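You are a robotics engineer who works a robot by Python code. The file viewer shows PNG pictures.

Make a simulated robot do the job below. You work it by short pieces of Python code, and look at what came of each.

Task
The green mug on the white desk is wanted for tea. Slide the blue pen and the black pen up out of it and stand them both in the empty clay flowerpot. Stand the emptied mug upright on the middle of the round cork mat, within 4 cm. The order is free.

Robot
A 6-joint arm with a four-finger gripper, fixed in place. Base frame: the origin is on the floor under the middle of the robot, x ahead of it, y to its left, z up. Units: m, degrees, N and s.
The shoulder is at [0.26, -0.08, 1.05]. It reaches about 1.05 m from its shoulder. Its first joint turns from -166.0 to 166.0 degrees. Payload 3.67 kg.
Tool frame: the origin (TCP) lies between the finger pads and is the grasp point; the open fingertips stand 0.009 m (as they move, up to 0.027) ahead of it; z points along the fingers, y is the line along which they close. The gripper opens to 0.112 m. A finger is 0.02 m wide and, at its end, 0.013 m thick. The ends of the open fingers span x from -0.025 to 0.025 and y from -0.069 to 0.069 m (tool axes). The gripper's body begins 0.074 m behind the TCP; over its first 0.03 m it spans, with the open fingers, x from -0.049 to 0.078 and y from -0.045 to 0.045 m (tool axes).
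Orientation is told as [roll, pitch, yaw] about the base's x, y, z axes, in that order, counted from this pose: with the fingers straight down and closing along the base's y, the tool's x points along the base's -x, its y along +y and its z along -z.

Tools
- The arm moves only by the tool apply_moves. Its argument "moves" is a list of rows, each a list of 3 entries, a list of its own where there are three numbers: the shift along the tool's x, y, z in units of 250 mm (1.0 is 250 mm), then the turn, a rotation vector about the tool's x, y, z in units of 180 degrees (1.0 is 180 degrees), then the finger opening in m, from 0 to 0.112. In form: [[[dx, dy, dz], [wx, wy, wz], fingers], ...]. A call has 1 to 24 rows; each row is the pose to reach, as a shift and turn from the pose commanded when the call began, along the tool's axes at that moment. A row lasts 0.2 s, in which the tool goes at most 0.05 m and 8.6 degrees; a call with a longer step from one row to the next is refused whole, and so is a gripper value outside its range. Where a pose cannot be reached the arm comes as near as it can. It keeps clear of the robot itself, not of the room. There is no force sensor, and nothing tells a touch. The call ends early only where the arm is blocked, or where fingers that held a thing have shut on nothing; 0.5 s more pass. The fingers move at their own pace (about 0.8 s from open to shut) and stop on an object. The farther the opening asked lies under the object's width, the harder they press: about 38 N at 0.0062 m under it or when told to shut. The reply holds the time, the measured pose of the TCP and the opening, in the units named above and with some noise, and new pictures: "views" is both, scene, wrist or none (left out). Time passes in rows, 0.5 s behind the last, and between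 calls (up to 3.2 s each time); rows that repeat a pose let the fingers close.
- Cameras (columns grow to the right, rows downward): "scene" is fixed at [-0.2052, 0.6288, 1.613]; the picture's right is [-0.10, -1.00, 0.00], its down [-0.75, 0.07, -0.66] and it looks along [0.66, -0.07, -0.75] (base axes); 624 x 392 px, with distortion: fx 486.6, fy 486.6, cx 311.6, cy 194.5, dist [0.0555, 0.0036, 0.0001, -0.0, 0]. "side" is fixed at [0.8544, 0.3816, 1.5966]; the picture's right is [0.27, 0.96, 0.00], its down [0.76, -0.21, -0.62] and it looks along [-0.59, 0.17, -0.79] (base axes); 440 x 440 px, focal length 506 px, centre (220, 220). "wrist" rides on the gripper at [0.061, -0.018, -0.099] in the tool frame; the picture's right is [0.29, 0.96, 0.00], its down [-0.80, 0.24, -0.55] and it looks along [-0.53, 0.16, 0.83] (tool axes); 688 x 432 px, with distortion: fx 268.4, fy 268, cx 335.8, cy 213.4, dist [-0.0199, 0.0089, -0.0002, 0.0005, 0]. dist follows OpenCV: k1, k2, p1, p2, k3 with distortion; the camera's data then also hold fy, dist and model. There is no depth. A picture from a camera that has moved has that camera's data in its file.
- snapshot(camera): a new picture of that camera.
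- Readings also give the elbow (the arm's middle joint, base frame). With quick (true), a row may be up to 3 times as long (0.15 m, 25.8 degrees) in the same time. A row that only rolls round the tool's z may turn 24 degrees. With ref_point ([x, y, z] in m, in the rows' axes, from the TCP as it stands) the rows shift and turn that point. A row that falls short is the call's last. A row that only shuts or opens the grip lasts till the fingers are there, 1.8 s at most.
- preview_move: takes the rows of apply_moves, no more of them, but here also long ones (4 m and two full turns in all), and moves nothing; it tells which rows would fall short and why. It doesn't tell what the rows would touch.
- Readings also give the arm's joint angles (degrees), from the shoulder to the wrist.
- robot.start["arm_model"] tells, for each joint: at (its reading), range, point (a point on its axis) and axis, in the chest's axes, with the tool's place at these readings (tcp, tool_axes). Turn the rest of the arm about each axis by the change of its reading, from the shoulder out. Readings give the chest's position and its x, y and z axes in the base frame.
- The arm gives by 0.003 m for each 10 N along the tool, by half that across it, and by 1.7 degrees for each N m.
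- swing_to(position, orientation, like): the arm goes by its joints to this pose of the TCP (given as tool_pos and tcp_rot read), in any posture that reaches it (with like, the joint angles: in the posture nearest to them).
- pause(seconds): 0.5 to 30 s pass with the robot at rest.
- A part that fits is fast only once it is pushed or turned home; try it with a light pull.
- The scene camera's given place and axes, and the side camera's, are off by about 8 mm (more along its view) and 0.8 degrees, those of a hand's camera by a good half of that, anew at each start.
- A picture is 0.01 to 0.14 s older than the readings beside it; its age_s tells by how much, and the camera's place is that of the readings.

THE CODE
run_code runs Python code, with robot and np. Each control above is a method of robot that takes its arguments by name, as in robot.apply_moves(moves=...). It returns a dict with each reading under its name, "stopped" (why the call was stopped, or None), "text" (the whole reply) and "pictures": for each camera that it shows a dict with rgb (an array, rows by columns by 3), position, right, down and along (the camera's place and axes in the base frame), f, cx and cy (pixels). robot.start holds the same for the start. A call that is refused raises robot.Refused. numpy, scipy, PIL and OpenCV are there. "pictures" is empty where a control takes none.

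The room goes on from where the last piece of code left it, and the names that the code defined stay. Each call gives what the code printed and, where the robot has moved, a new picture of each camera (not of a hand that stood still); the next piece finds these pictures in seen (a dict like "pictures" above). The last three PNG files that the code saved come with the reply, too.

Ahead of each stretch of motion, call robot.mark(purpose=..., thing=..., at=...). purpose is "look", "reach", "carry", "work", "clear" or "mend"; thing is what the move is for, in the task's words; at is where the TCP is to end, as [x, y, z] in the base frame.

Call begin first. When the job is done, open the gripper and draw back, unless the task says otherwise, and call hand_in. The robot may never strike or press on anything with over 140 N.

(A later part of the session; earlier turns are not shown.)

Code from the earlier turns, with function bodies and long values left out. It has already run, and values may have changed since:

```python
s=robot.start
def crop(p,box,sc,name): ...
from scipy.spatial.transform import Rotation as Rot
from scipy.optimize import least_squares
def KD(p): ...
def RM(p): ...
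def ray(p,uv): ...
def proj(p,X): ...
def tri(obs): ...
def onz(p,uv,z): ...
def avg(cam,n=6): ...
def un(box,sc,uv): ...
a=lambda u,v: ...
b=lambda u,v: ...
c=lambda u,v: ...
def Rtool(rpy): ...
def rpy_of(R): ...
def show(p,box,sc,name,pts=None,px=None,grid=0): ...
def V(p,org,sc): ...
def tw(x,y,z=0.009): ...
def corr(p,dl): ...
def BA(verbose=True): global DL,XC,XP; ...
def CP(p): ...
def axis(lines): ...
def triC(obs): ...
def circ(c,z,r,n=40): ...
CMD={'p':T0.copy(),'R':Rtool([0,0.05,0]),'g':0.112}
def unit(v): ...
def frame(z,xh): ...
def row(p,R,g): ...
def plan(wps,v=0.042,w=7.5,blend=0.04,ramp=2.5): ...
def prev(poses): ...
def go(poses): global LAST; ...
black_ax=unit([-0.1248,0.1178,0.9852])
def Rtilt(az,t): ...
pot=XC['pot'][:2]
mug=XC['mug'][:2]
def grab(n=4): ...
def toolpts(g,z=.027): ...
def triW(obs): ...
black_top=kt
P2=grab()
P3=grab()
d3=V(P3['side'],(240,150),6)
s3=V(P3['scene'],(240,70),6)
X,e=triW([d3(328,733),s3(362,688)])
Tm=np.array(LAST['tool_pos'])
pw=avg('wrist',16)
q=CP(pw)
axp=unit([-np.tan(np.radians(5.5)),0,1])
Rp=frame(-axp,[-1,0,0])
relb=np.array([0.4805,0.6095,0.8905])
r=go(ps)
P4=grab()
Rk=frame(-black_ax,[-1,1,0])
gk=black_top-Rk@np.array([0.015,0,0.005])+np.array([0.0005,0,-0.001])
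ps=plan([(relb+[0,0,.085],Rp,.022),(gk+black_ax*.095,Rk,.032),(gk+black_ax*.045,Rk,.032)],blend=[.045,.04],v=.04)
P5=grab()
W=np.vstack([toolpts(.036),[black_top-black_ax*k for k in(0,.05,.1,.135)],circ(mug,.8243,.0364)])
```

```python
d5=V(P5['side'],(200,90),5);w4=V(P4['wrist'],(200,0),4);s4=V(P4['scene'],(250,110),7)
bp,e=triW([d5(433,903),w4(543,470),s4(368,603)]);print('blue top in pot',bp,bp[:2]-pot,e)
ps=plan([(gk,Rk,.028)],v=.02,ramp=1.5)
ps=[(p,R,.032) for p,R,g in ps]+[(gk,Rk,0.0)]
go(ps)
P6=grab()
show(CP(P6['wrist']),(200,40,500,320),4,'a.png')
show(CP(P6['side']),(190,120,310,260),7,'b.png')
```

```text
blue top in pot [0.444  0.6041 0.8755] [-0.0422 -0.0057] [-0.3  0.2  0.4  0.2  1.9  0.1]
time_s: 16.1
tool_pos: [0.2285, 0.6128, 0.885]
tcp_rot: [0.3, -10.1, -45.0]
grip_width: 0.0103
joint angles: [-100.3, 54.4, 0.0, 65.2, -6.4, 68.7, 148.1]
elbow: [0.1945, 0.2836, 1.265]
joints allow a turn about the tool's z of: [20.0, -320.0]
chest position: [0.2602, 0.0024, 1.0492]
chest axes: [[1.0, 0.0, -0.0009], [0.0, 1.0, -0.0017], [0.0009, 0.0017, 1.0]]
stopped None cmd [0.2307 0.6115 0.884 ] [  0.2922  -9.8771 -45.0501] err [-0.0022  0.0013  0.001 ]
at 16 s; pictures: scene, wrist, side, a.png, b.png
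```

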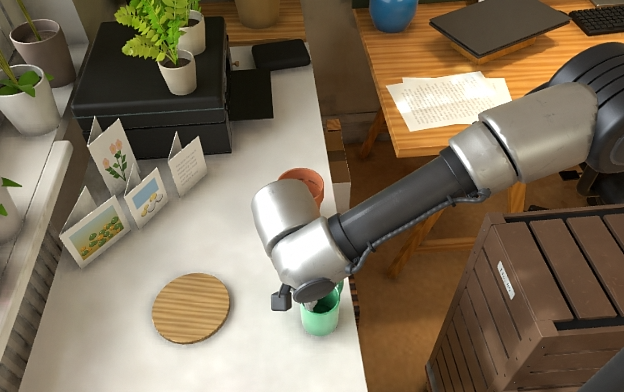

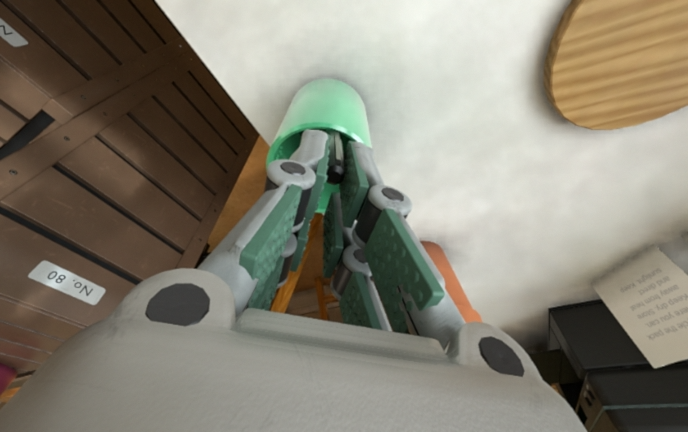

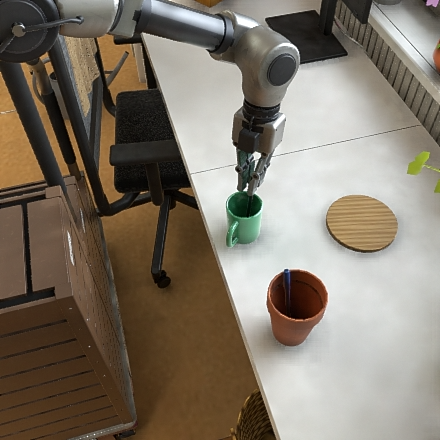

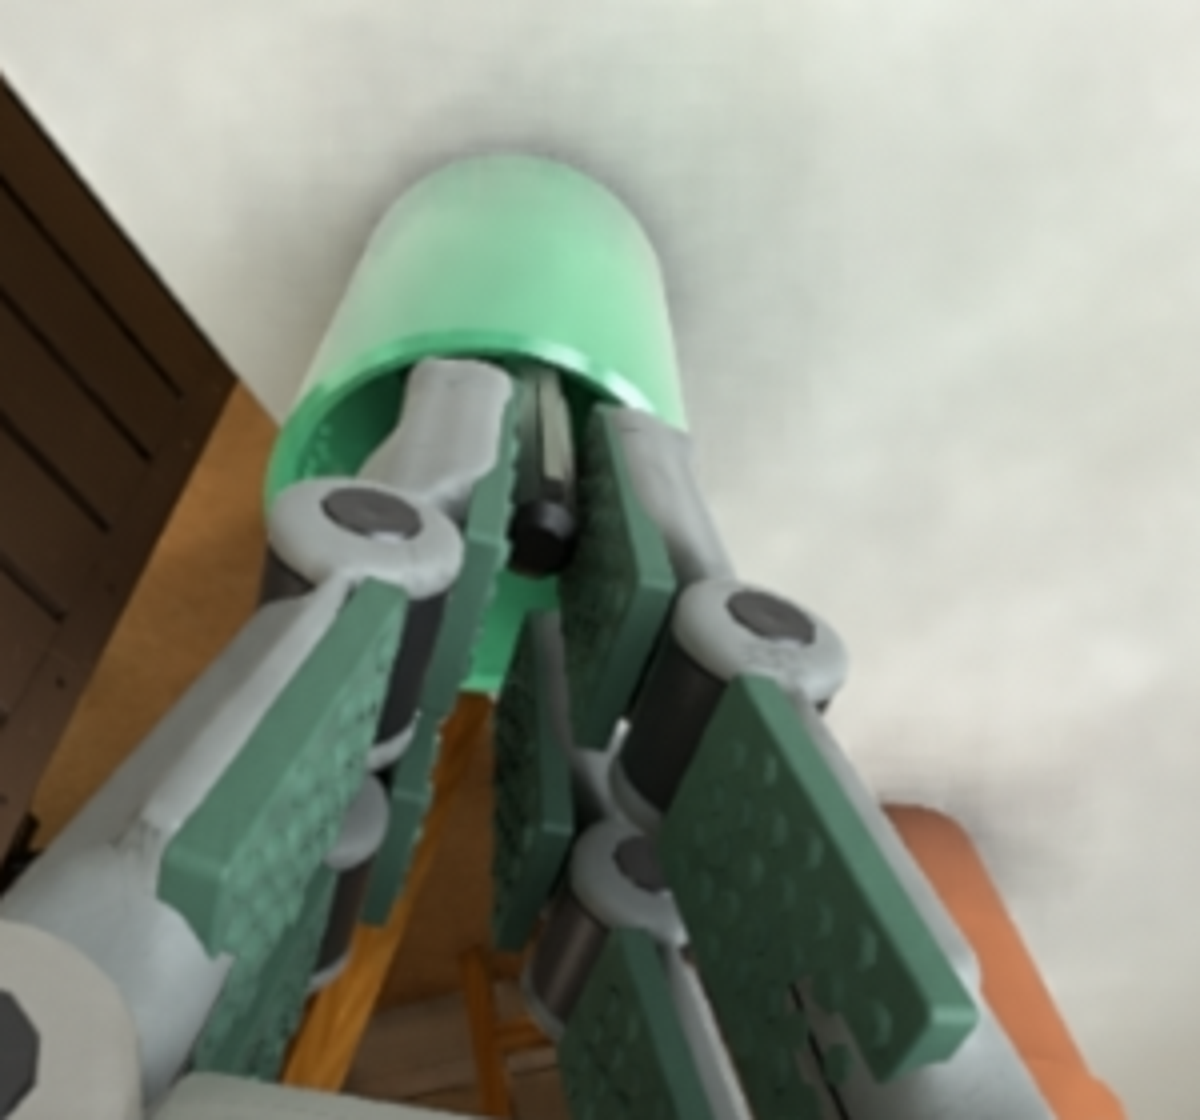

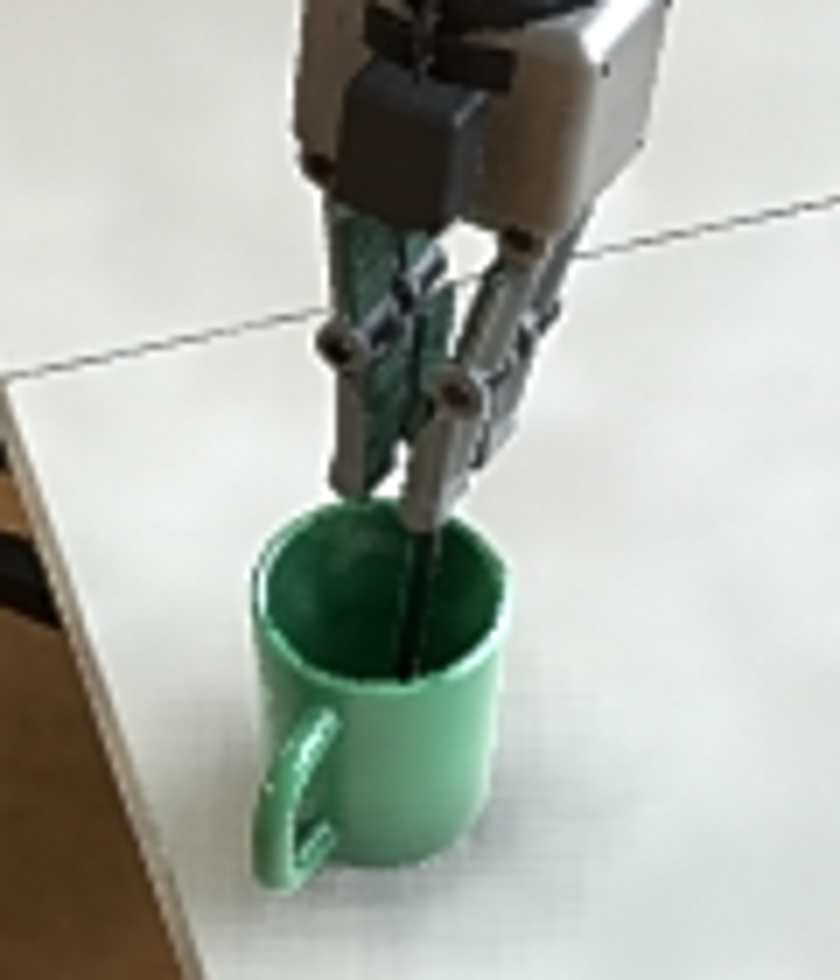

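```python
AM=s['arm_model'];CH=np.array(s['chest position']);CA=np.array(s['chest axes']).T
def FK(q):
    R=np.eye(3);t=np.zeros(3);pts=[]
    for i in range(7):
        p=np.array(AM['point'][i]);pts.append(CH+CA@(R@p+t))
        if i==2: continue
        Ri=Rot.from_rotvec(unit(AM['axis'][i])*np.radians(q[i]-AM['at'][i])).as_matrix()
        t=R@(p-Ri@p)+t;R=R@Ri
    return CH+CA@(R@np.array(AM['tcp'])+t),CA@R@np.array(AM['tool_axes']).T,pts
def IK(p,R,q0):
    def f(q):
        P_,R_,_=FK(q);return np.r_[P_-p,.3*Rot.from_matrix(R.T@R_).as_rotvec(),q[2]*1e-3]
    r=least_squares(f,np.array(q0,float));return r.x,np.linalg.norm(r.fun)
def joints(ps,pt=None):
    q=np.array(LAST['joint angles'],float)
    for p,R,g in ps:
        q,e=IK(p,R,q);print(p,'' if pt is None else p+R@pt,np.round(q[[0,1,3,4,5,6]]),round(e,4),g)
hk=np.array([np.cos(np.radians(103)),np.sin(np.radians(103)),0])
Rk_top=frame([0,0,-1],hk);Rk_up=frame(-unit(black_ax+[0,0,1.5]),[-1,1,0])
tip_t=np.array([.016,0,.148])
topk=np.r_[pot+hk[:2]*.013+[.003,0],.895]-Rk_top@tip_t
upk=np.r_[mug+[-.008,.012],.898]-Rk_up@tip_t
ps=plan([(upk,Rk_up,0),(topk,Rk_top,0)],blend=.06,v=.038)
joints(ps,tip_t);r=prev(ps)
```

```text
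[0.2313 0.611  0.8914] [0.2381 0.6052 0.7428] [-100.   54.   66.   -6.   68.  148.] 0.0 0.0
[0.2329 0.6097 0.9136] [0.2382 0.6053 0.7648] [-100.   52.   66.   -6.   69.  147.] 0.0 0.0
[0.2354 0.6075 0.9487] [0.2383 0.6054 0.7998] [-99.  49.  66.  -5.  71. 146.] 0.0 0.0
[0.2381 0.6052 0.9856] [0.2384 0.6055 0.8367] [-99.  46.  65.  -4.  74. 145.] 0.0 0.0
[0.2479 0.6032 1.021 ] [0.2457 0.6061 0.8722] [-98.  44.  64.  -3.  76. 145.] 0.0 0.0
[0.2768 0.6024 1.0427] [0.2729 0.608  0.894 ] [-95.  42.  63.  -2.  78. 145.] 0.0 0.0
[0.3136 0.603  1.0457] [0.3092 0.6105 0.8971] [-92.  42.  62.  -2.  78. 147.] 0.0 0.0
[0.3507 0.6038 1.0451] [0.3463 0.613  0.8966] [-89.  43.  61.  -2.  77. 148.] 0.0 0.0
[0.3878 0.6046 1.0445] [0.3834 0.6155 0.8961] [-85.  44.  60.  -1.  78. 150.] 0.0 0.0
[0.4249 0.6055 1.044 ] [0.4207 0.6181 0.8957] [-82.  45.  57.  -1.  78. 151.] 0.0 0.0
[0.4602 0.6063 1.0435] [0.4562 0.6205 0.8953] [-79.  47.  54.  -0.  79. 153.] 0.0 0.0
[0.4824 0.6068 1.0431] [0.4787 0.622  0.8951] [-78.  48.  52.  -0.  80. 154.] 0.0 0.0
[0.4899 0.6069 1.043 ] [0.4863 0.6225 0.895 ] [-77.  48.  51.   0.  81. 154.] 0.0 0.0
13 rows: every row is in reach
at 16 s; pictures: scene, wrist, side
```

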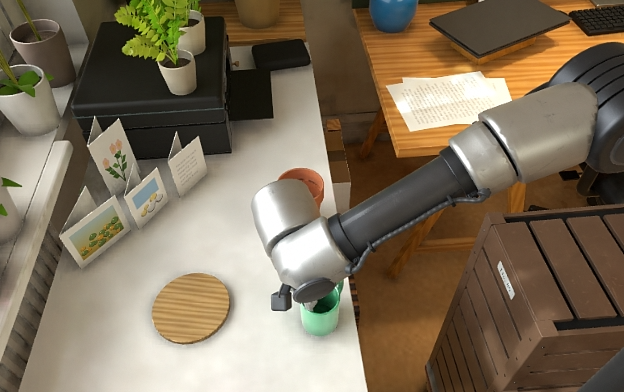

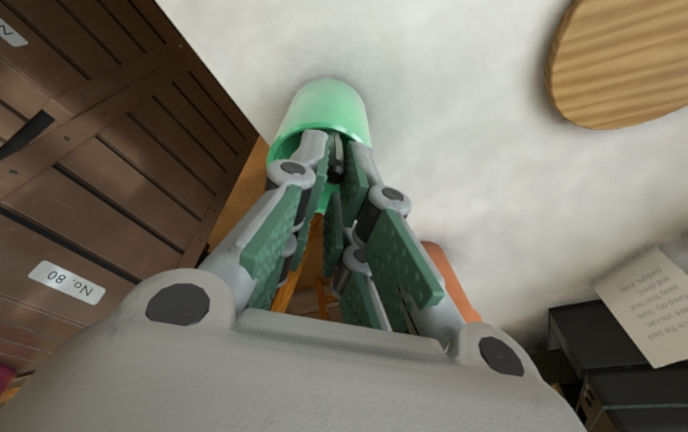

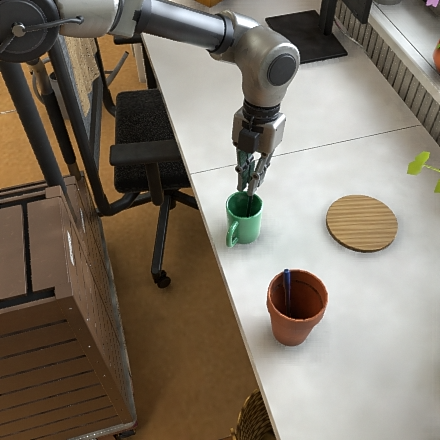

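```python
axk=unit(hk*np.tan(np.radians(4.5))+[0,0,1]);Rq=frame(-axk,hk)
relk=np.r_[pot+hk[:2]*.010+[.003,0],.743]-Rq@tip_t;print(relk)
robot.mark(purpose='carry',thing='black pen',at=list(map(float,relk)))
go(ps)
P7=grab()
W=np.vstack([[CMD['p']+CMD['R']@np.array([.016,0,z]) for z in(.005,.05,.1,.148)],circ(pot,.864,.049)])
q=CP(P7['wrist']);q['rgb']=(255*(q['rgb']/255.)**.6).astype(np.uint8)
show(q,(260,30,440,210),7,'a.png',W)
show(CP(P7['side']),(240,150,380,360),6,'b.png',W)
show(CP(P7['scene']),(240,70,380,250),6,'c.png',W)
```

```text
[0.4879 0.6154 0.8918]
time_s: 17.7
tool_pos: [0.2942, 0.602, 1.0468]
tcp_rot: [-0.1, -3.3, -51.9]
grip_width: 0.0002
joint angles: [-93.6, 42.0, 0.0, 62.7, -1.8, 77.9, 146.0]
elbow: [0.24, 0.2323, 1.3415]
joints allow a turn about the tool's z of: [20.0, -310.0]
chest position: [0.2604, 0.0024, 1.0491]
chest axes: [[1.0, 0.0005, -0.0012], [-0.0005, 1.0, -0.0015], [0.0012, 0.0015, 1.0]]
stopped in row 7: the held thing left the tool; the commanded pose is now the measured one
stopped stopped in row 7: the held thing left the tool; the commanded pose is now the measured one cmd [0.4899 0.6069 1.043 ] [  0.   0. -77.] err [-0.1957 -0.0049  0.0038]
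at 18 s; pictures: scene, wrist, side, a.png, b.png, c.png
```

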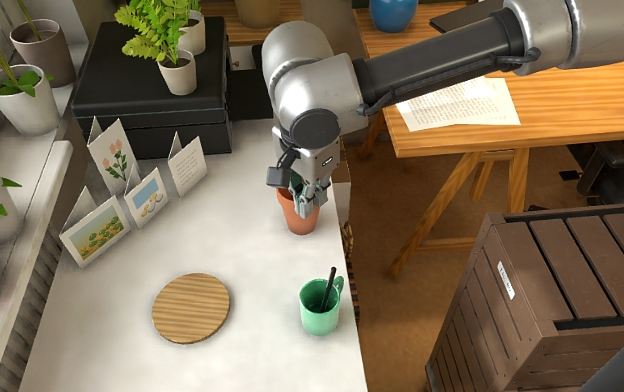

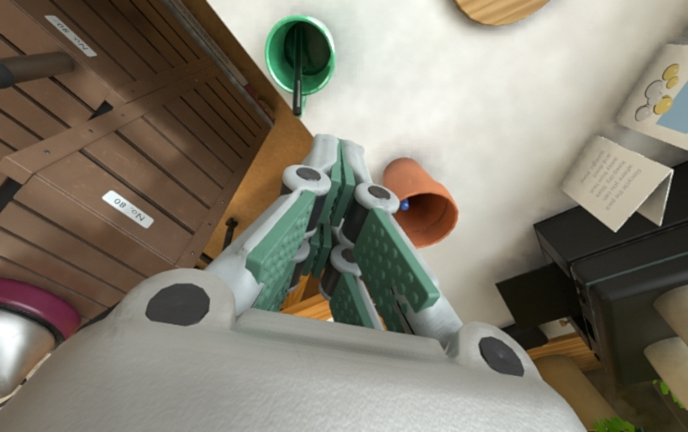

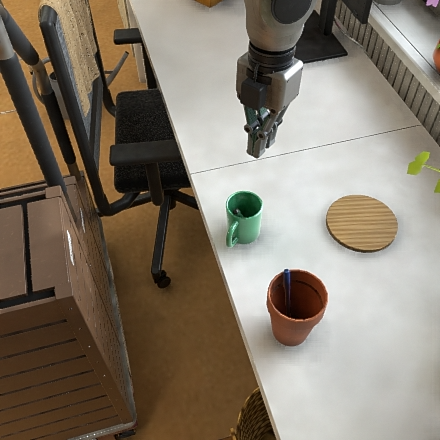

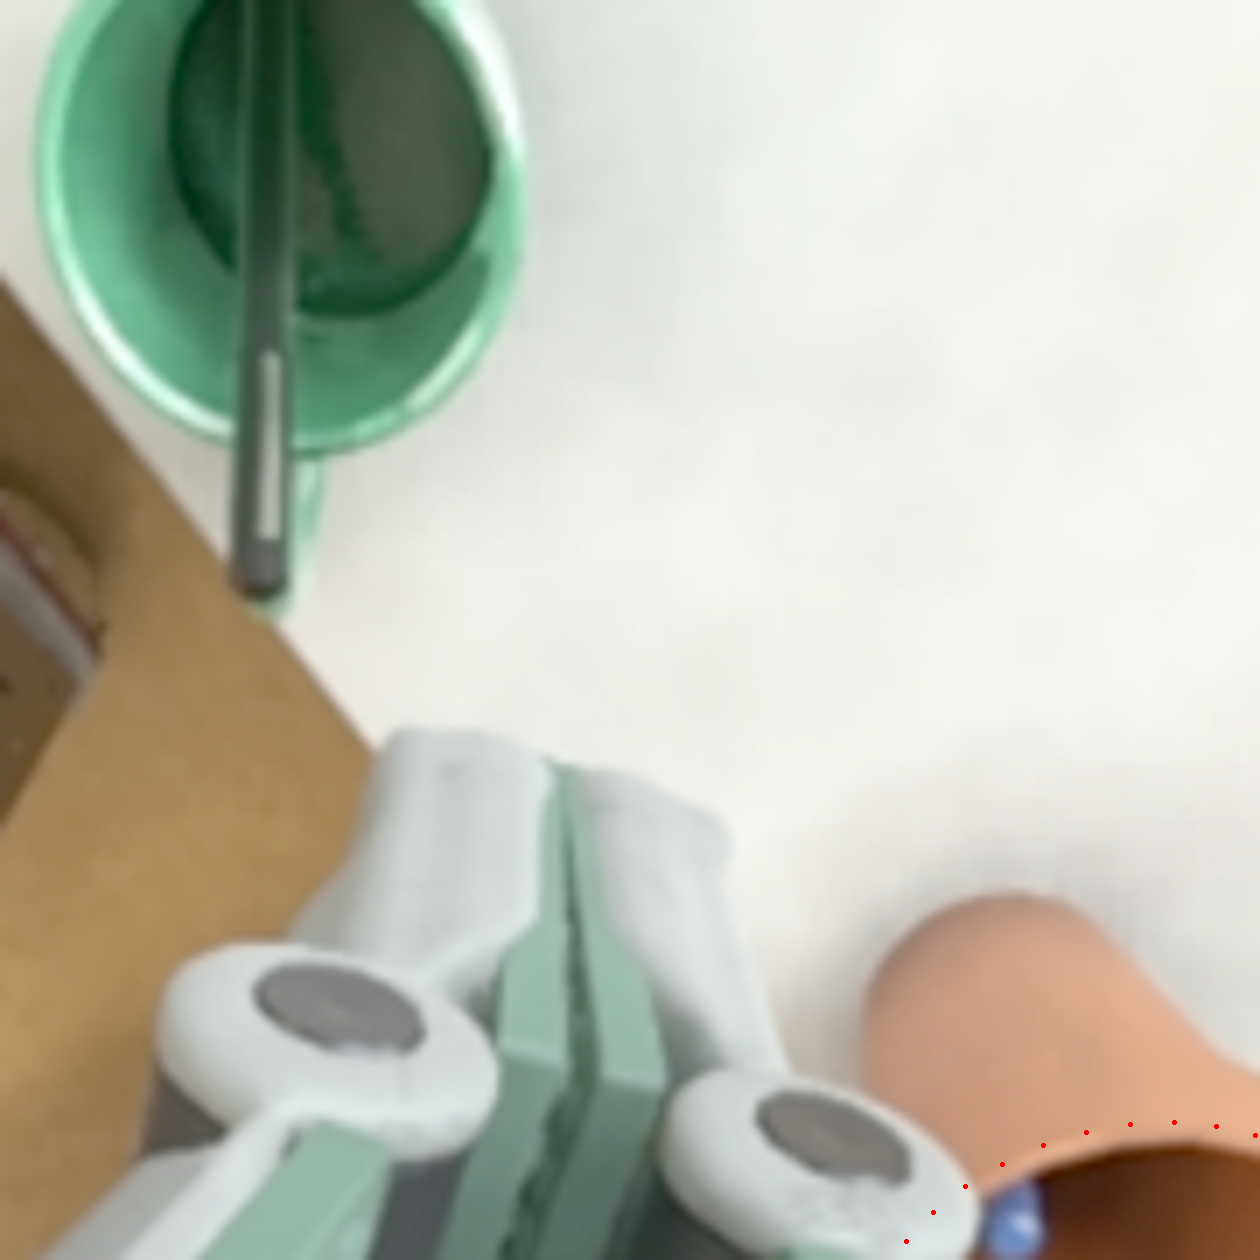

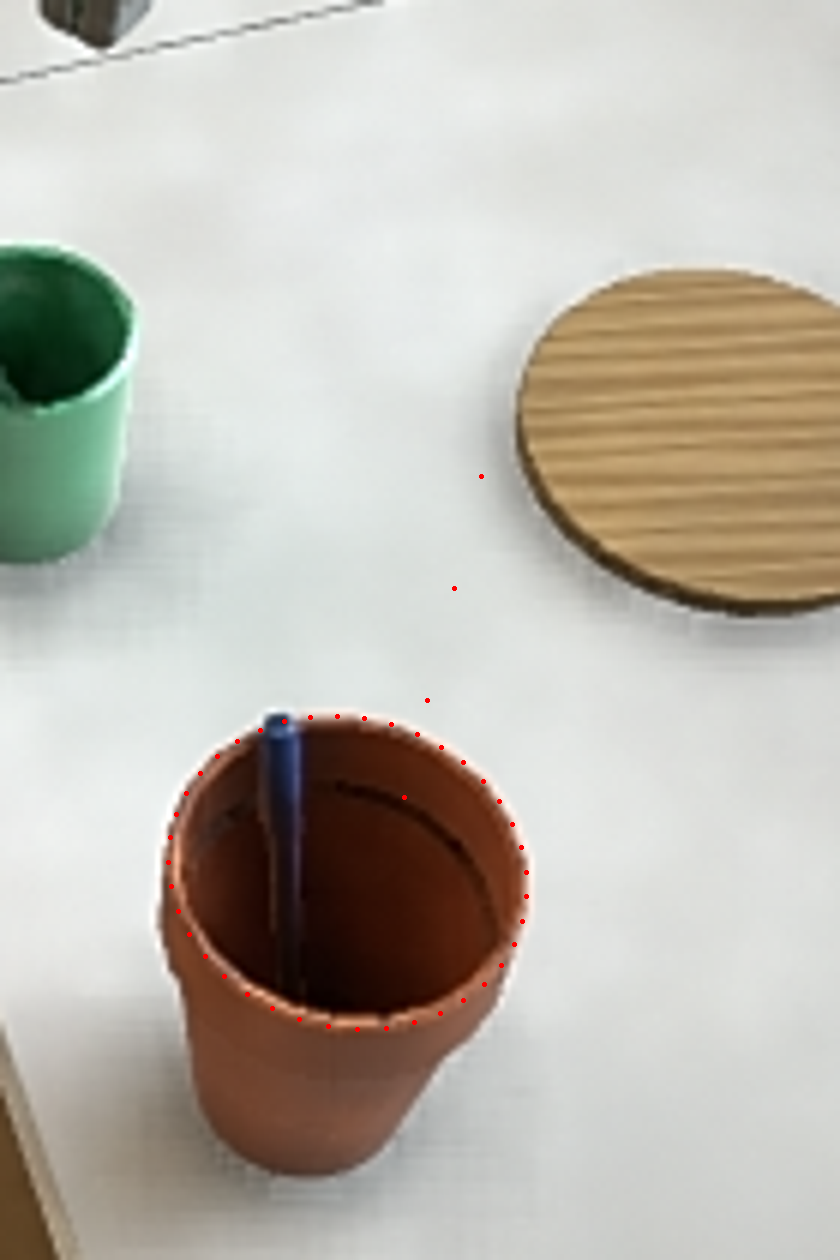

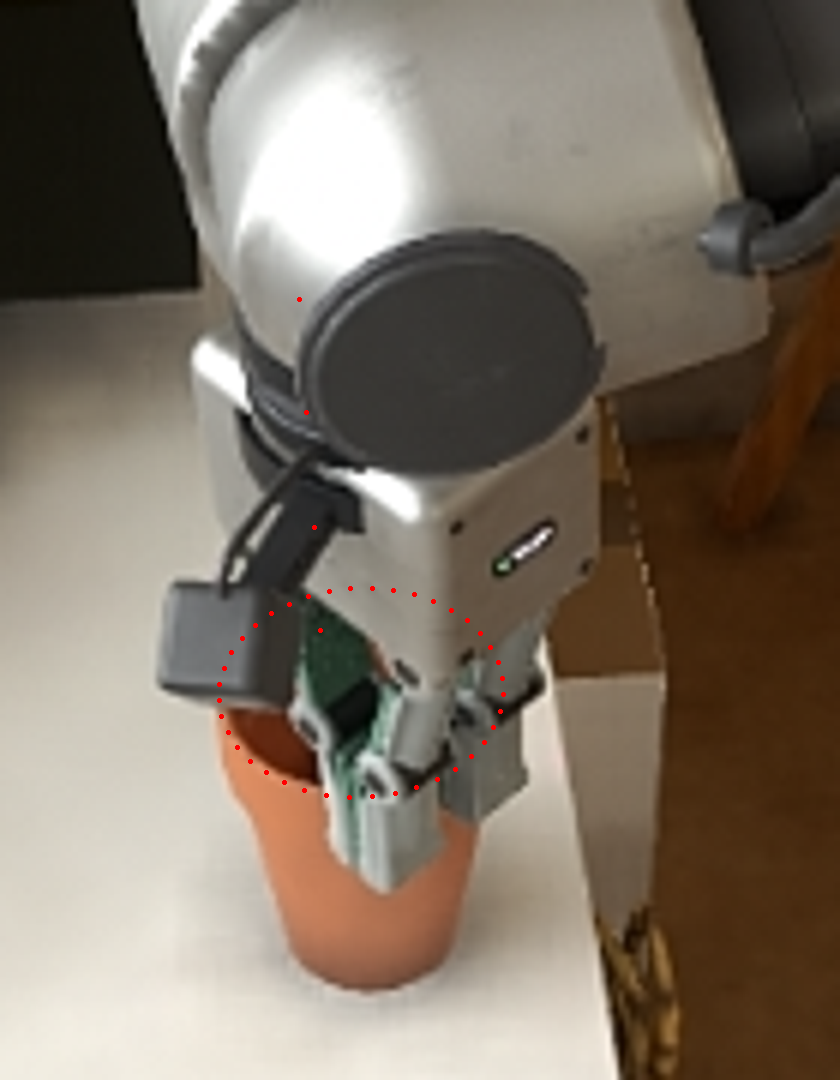

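```python
rs=[robot.snapshot(camera='side') for i in range(5)]
print({k:v for k,v in rs[0].items() if k!='pictures'})
rs=[r for r in rs if 'tool_pos' in r]+[LAST]
CMD['p']=np.mean([r['tool_pos'] for r in rs],0);CMD['R']=Rtool(np.mean([r['tcp_rot'] for r in rs],0));CMD['g']=0.0
print(CMD)
P7=grab(8)
W=circ(mug,.8243,.0364)
def gam(p,g=.65):
    q=CP(p);q['rgb']=(255*(q['rgb']/255.)**g).astype(np.uint8);return q
show(gam(P7['wrist']),(250,5,350,130),10,'a.png',W)
show(gam(P7['side']),(215,180,275,255),14,'b.png',W)
show(gam(P7['scene']),(295,258,352,340),14,'c.png',W)
```

```text
{'stopped': None, 'text': 'taken', 'taken': ''}
{'p': array([0.2942, 0.602 , 1.0468]), 'R': array([[-0.616 ,  0.787 ,  0.0341],
       [ 0.7856,  0.617 , -0.0464],
       [-0.0576, -0.0017, -0.9983]]), 'g': 0.0}
at 18 s; pictures: a.png, b.png, c.png
```

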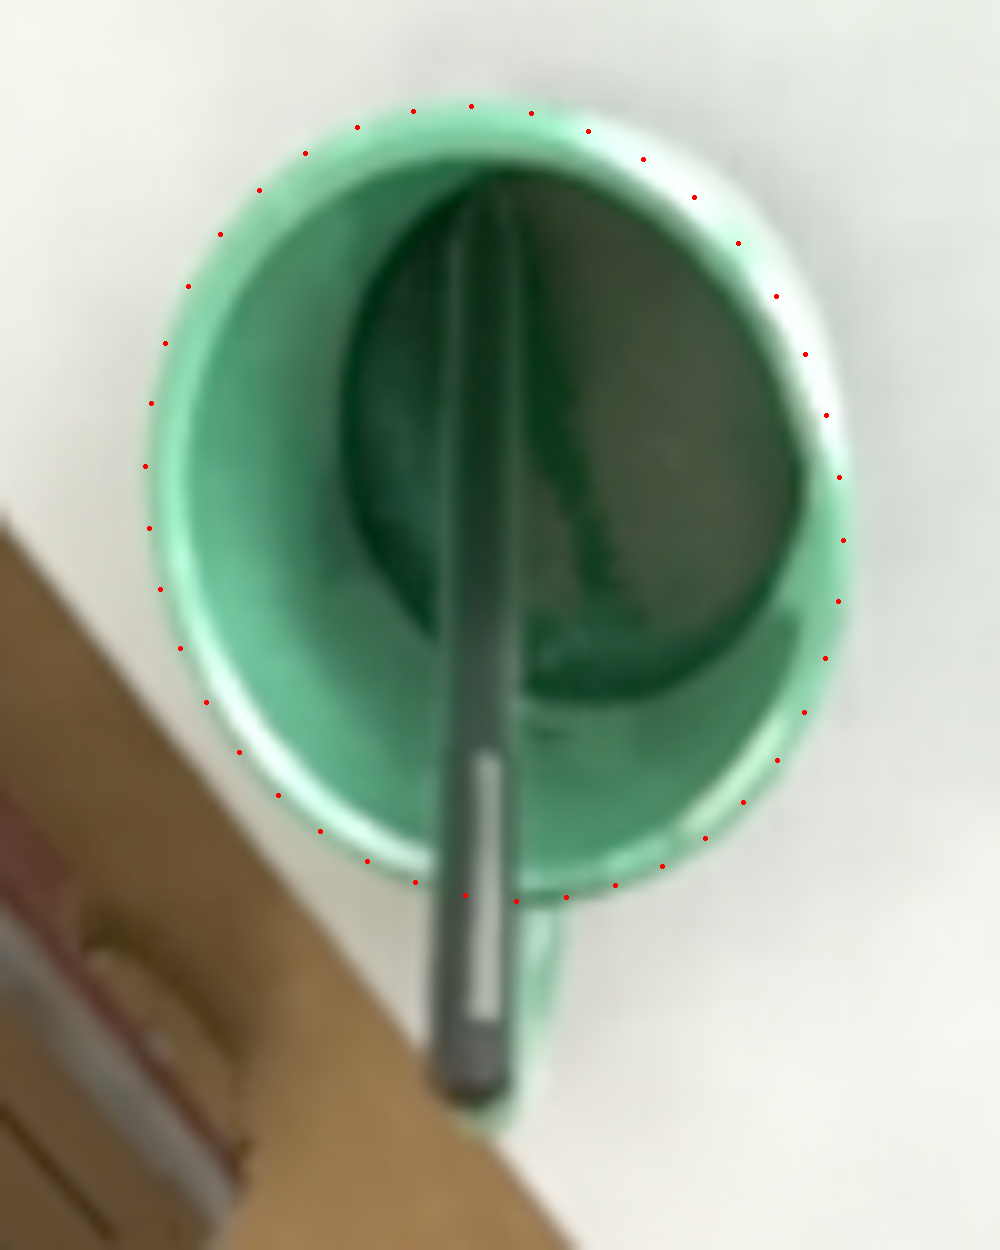

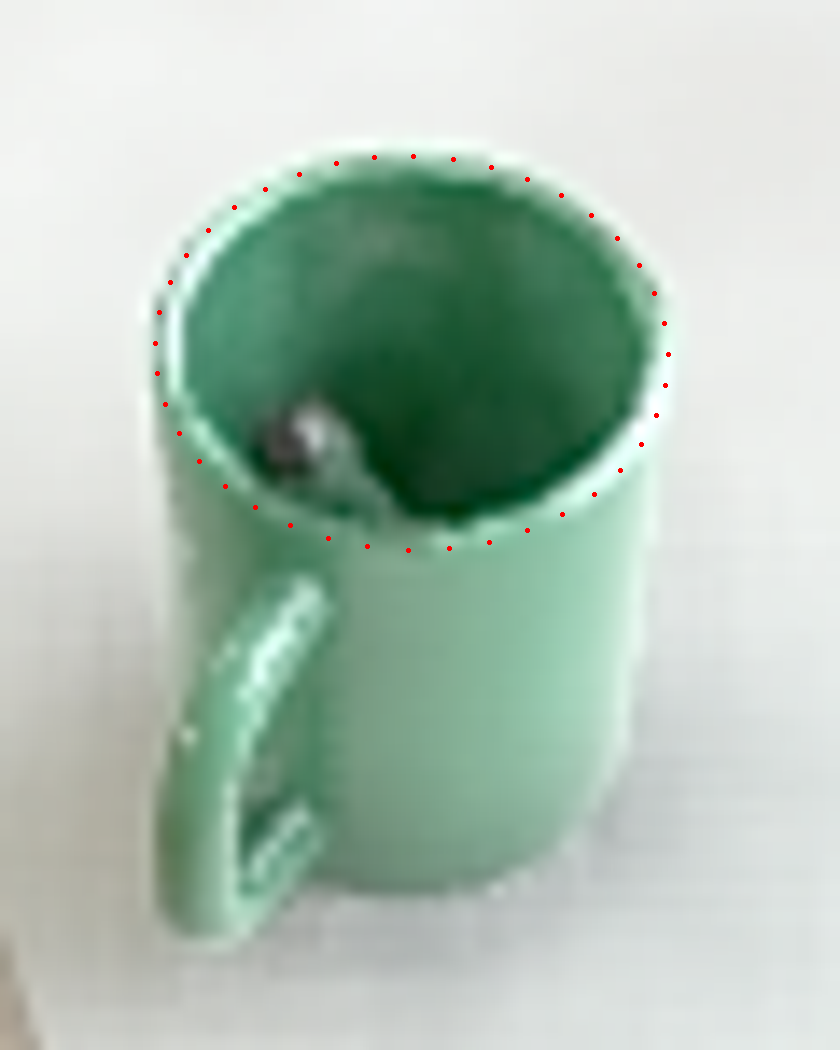

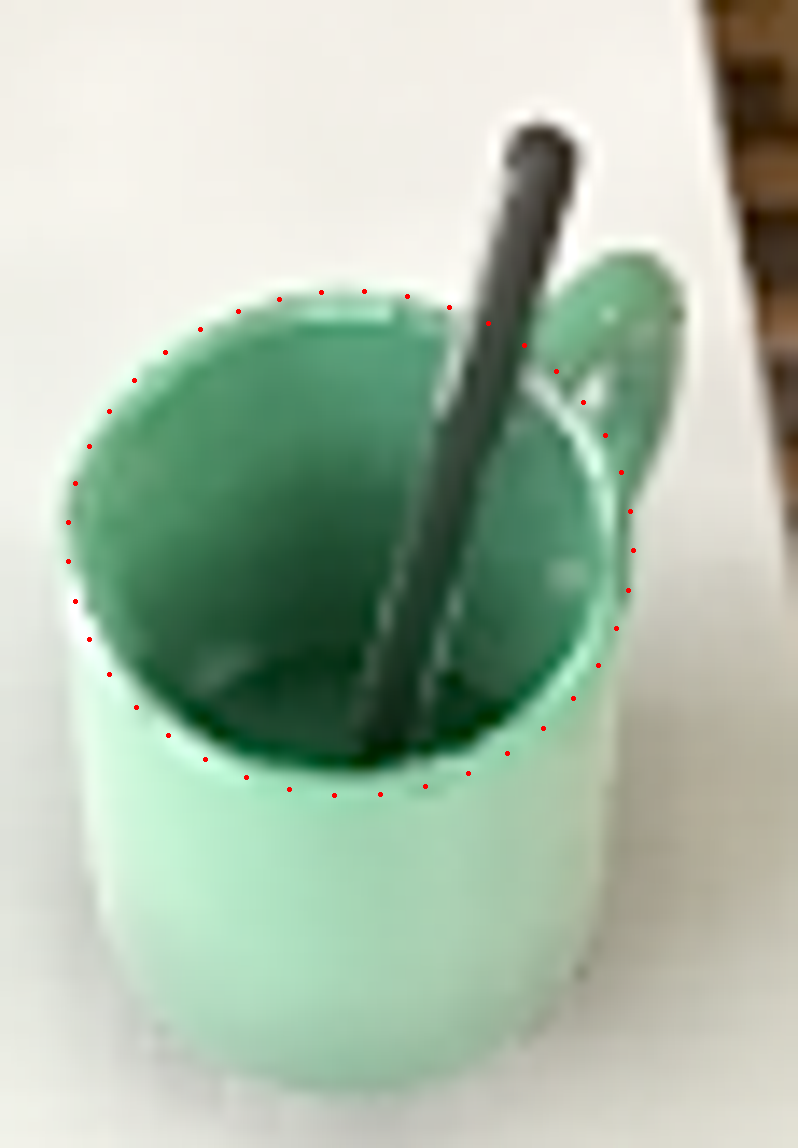

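```python
w7=V(P7['wrist'],(250,5),10);d7=V(P7['side'],(215,180),14);s7=V(P7['scene'],(295,258),14)
kt,e=triW([w7(470,1088),d7(283,445),s7(545,140)]);print(kt,e)
ak=axis([(w7(470,1080),w7(487,220)),(s7(543,150),s7(388,740))])
for z in(kt[2],.824,.742):print(ak(z),np.linalg.norm(ak(z)[:2]-mug))
ax2=unit(ak(.86)-ak(.74));print(ax2,np.degrees(np.arccos(ax2[2])),np.degrees(np.arctan2(ax2[1],ax2[0])))
o=w7(488,178);tp=onz(CP(o[0]),o[1],.741);print(tp,np.linalg.norm(tp-kt),unit(kt-tp))
show(gam(P6['wrist']),(300,120,380,200),12,'a.png')
show(gam(P2['wrist']),(300,120,380,200),12,'b.png')
```

```text
[0.2837 0.5639 0.8563] [-0.2 -0.2  0.4  0.2  0.3 -0.3]
[0.2836 0.5642 0.8563] 0.047252910451698646
[0.2658 0.5748 0.824 ] 0.026938313427399316
[0.2207 0.6016 0.742 ] 0.027137674333271113
[ 0.4637 -0.2751  0.8422] 32.62924127179343 -30.682440144329124
[0.2185 0.6033 0.741 ] 0.13813078973724685 [ 0.4716 -0.2851  0.8345]
at 18 s; pictures: a.png, b.png
```

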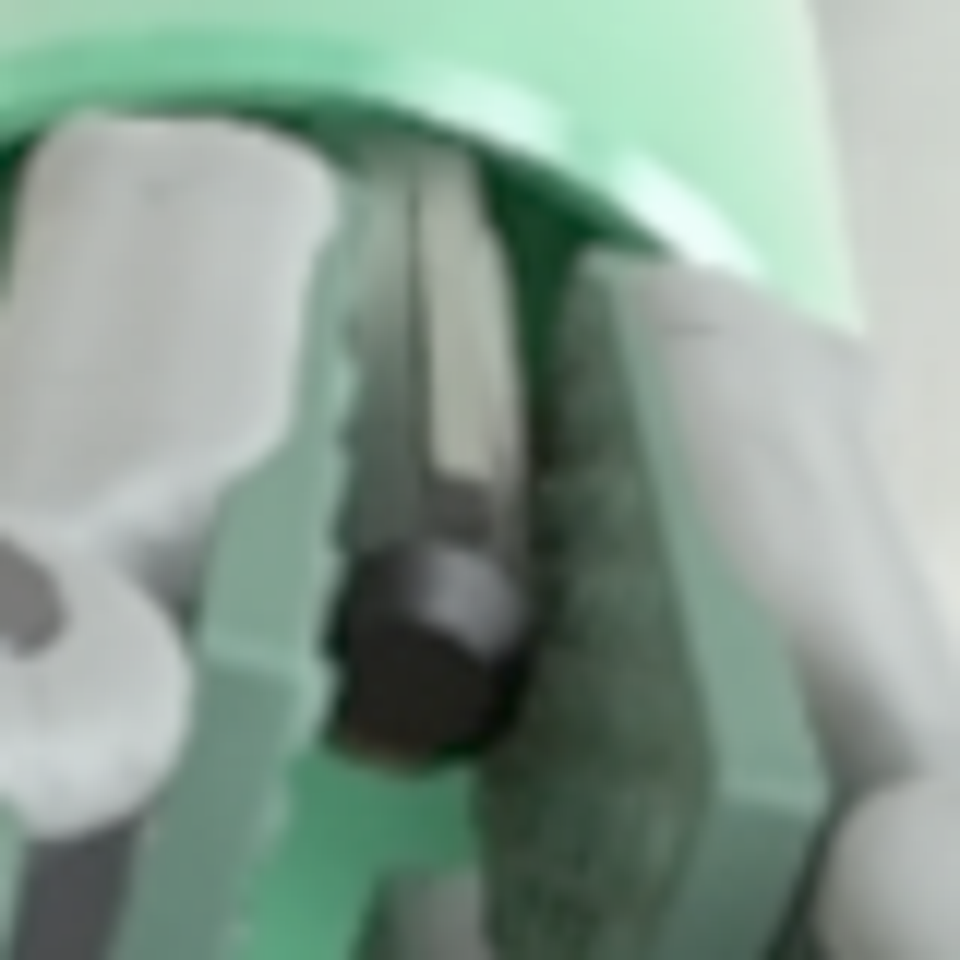

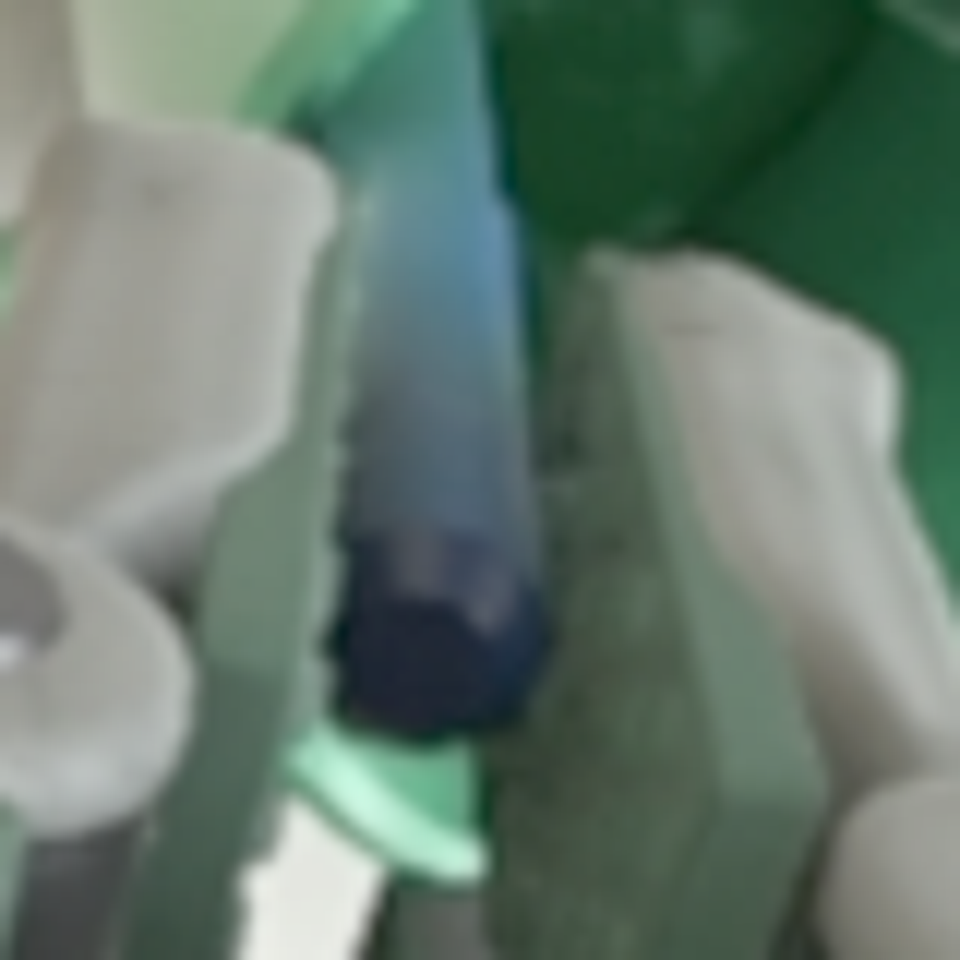

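```python
def go(poses):
    global LAST
    r=robot.apply_moves(moves=[row(*x) for x in poses]);LAST=r
    CMD['p'],CMD['R'],CMD['g']=poses[-1]
    if r['stopped']: CMD['p']=np.array(r['tool_pos']);CMD['R']=Rtool(r['tcp_rot'])
    print(r['text']);print('stopped',r['stopped'],'cmd',CMD['p'],rpy_of(CMD['R']),'err',np.array(r['tool_pos'])-CMD['p']);return r
kax=unit([0.466,-0.278,0.840]);ktop=kt.copy()
az=np.degrees(np.arctan2(kax[1],kax[0]))+180;lean=np.degrees(np.arccos(kax[2]));CR=25
Rk2=Rtilt(az,lean+CR)
pax_t=Rk2.T@kax;print(az,lean,pax_t)
ent_t=np.array([-0.021,0,0.027])
gk2=(ktop-kax*.028)-Rk2@ent_t
top_t=Rk2.T@(ktop-gk2);tip_t=top_t-pax_t*.140
print(gk2,'top in tool',top_t,'corner',gk2+Rk2@np.array([-.025,0,.027]))
appr=unit(kax+[0,0,1])
ps=plan([(gk2+appr*.075,Rk2,.032),(gk2+appr*.035,Rk2,.032)],blend=.03,v=.035,w=7.8)
ps=[(p,R,.032) for p,R,g in ps]
joints(ps+[(gk2,Rk2,.032)],np.array([-.025,0,.027]));r=prev(ps+[(gk2,Rk2,.032)])
q,e=IK(gk2,Rk2,LAST['joint angles']);print(np.array(FK(q)[2]))
```

```text
149.18111238680282 32.861654321535816 [ 0.4226 -0.     -0.9063]
[0.2807 0.5657 0.8649] top in tool [-0.0092 -0.      0.0016] corner [0.2725 0.5706 0.8294]
[0.2943 0.6009 1.0443] [0.3103 0.5806 1.0182] [-93.  42.  64.  -1.  76. 145.] 0.0 0.032
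[0.2946 0.5977 1.0368] [0.3096 0.579  1.0089] [-92.  40.  68.   2.  71. 142.] 0.0 0.032
[0.2951 0.5927 1.025 ] [0.3082 0.5767 0.9945] [-90.  37.  74.   8.  64. 135.] 0.0 0.032
[0.2957 0.5873 1.0126] [0.3064 0.5743 0.9799] [-88.  35.  78.  15.  58. 127.] 0.0 0.032
[0.2962 0.582  1.0001] [0.3043 0.5721 0.9656] [-86.  34.  82.  24.  53. 116.] 0.0 0.032
[0.2967 0.5767 0.9877] [0.3019 0.5698 0.9519] [-83.  34.  85.  34.  51. 104.] 0.0 0.032
[0.2973 0.5713 0.9752] [0.2994 0.5675 0.9387] [-80.  35.  87.  45.  51.  91.] 0.0 0.032
[0.2978 0.566  0.9627] [0.2966 0.5652 0.926 ] [-76.  37.  89.  55.  52.  78.] 0.0 0.032
[0.2977 0.561  0.9477] [0.2931 0.5631 0.9113] [-74.  39.  90.  64.  56.  66.] 0.0 0.032
[0.295  0.558  0.9238] [0.2873 0.5625 0.8881] [-71.  43.  91.  71.  59.  55.] 0.0 0.032
[0.2908 0.5597 0.9047] [0.2826 0.5646 0.8692] [-71.  45.  90.  74.  60.  52.] 0.0 0.032
[0.2892 0.5607 0.8985] [0.281  0.5656 0.8629] [-71.  46.  90.  74.  59.  52.] 0.0 0.032
[0.2807 0.5657 0.8649] [0.2725 0.5706 0.8294] [-72.  50.  89.  76.  58.  49.] 0.0 0.032
13 rows: every row is in reach
[[ 0.2594 -0.0795  0.8997]
 [ 0.2595 -0.0796  1.0497]
 [ 0.2894  0.013   1.1317]
 [ 0.3673  0.2534  1.2924]
 [ 0.4008  0.3571  1.2277]
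 [ 0.4527  0.4631  0.9906]
 [ 0.4018  0.4935  0.9534]]
at 18 s; pictures: scene, wrist, side
```

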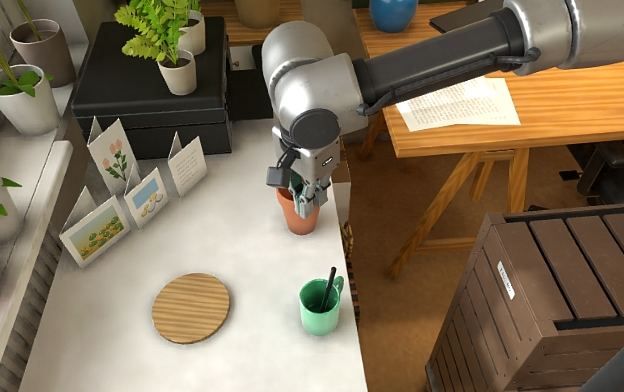

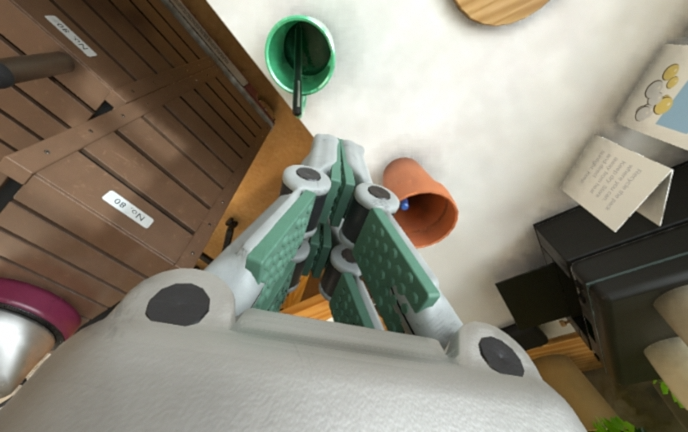

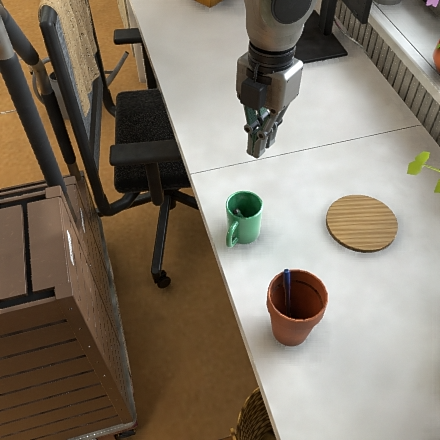

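```python
robot.mark(purpose='mend',thing='black pen',at=list(map(float,gk2)))
go(ps)
P8=grab()
W=np.vstack([toolpts(.034),[ktop-kax*k for k in(0,.028,.1,.135)],circ(mug,.8243,.0364)])
show(gam(P8['wrist']),(200,100,460,340),5,'a.png',W)
show(gam(P8['side']),(190,160,290,260),10,'b.png',W)
show(gam(P8['scene']),(290,210,400,340),9,'c.png',W)
```

```text
time_s: 20.6
tool_pos: [0.2892, 0.5613, 0.8997]
tcp_rot: [0.1, 57.9, -30.5]
grip_width: 0.0322
joint angles: [-71.5, 46.0, 0.0, 90.4, 74.0, 59.4, 51.4]
elbow: [0.3665, 0.2362, 1.3159]
joints allow a turn about the tool's z of: [120.0, -220.0]
chest position: [0.2605, 0.002, 1.0491]
chest axes: [[1.0, -0.0002, -0.0012], [0.0002, 1.0, -0.0014], [0.0012, 0.0014, 1.0]]
stopped None cmd [0.2892 0.5607 0.8985] [  0.      57.8617 -30.8189] err [0.     0.0006 0.0012]
at 21 s; pictures: scene, wrist, side, a.png, b.png, c.png
```

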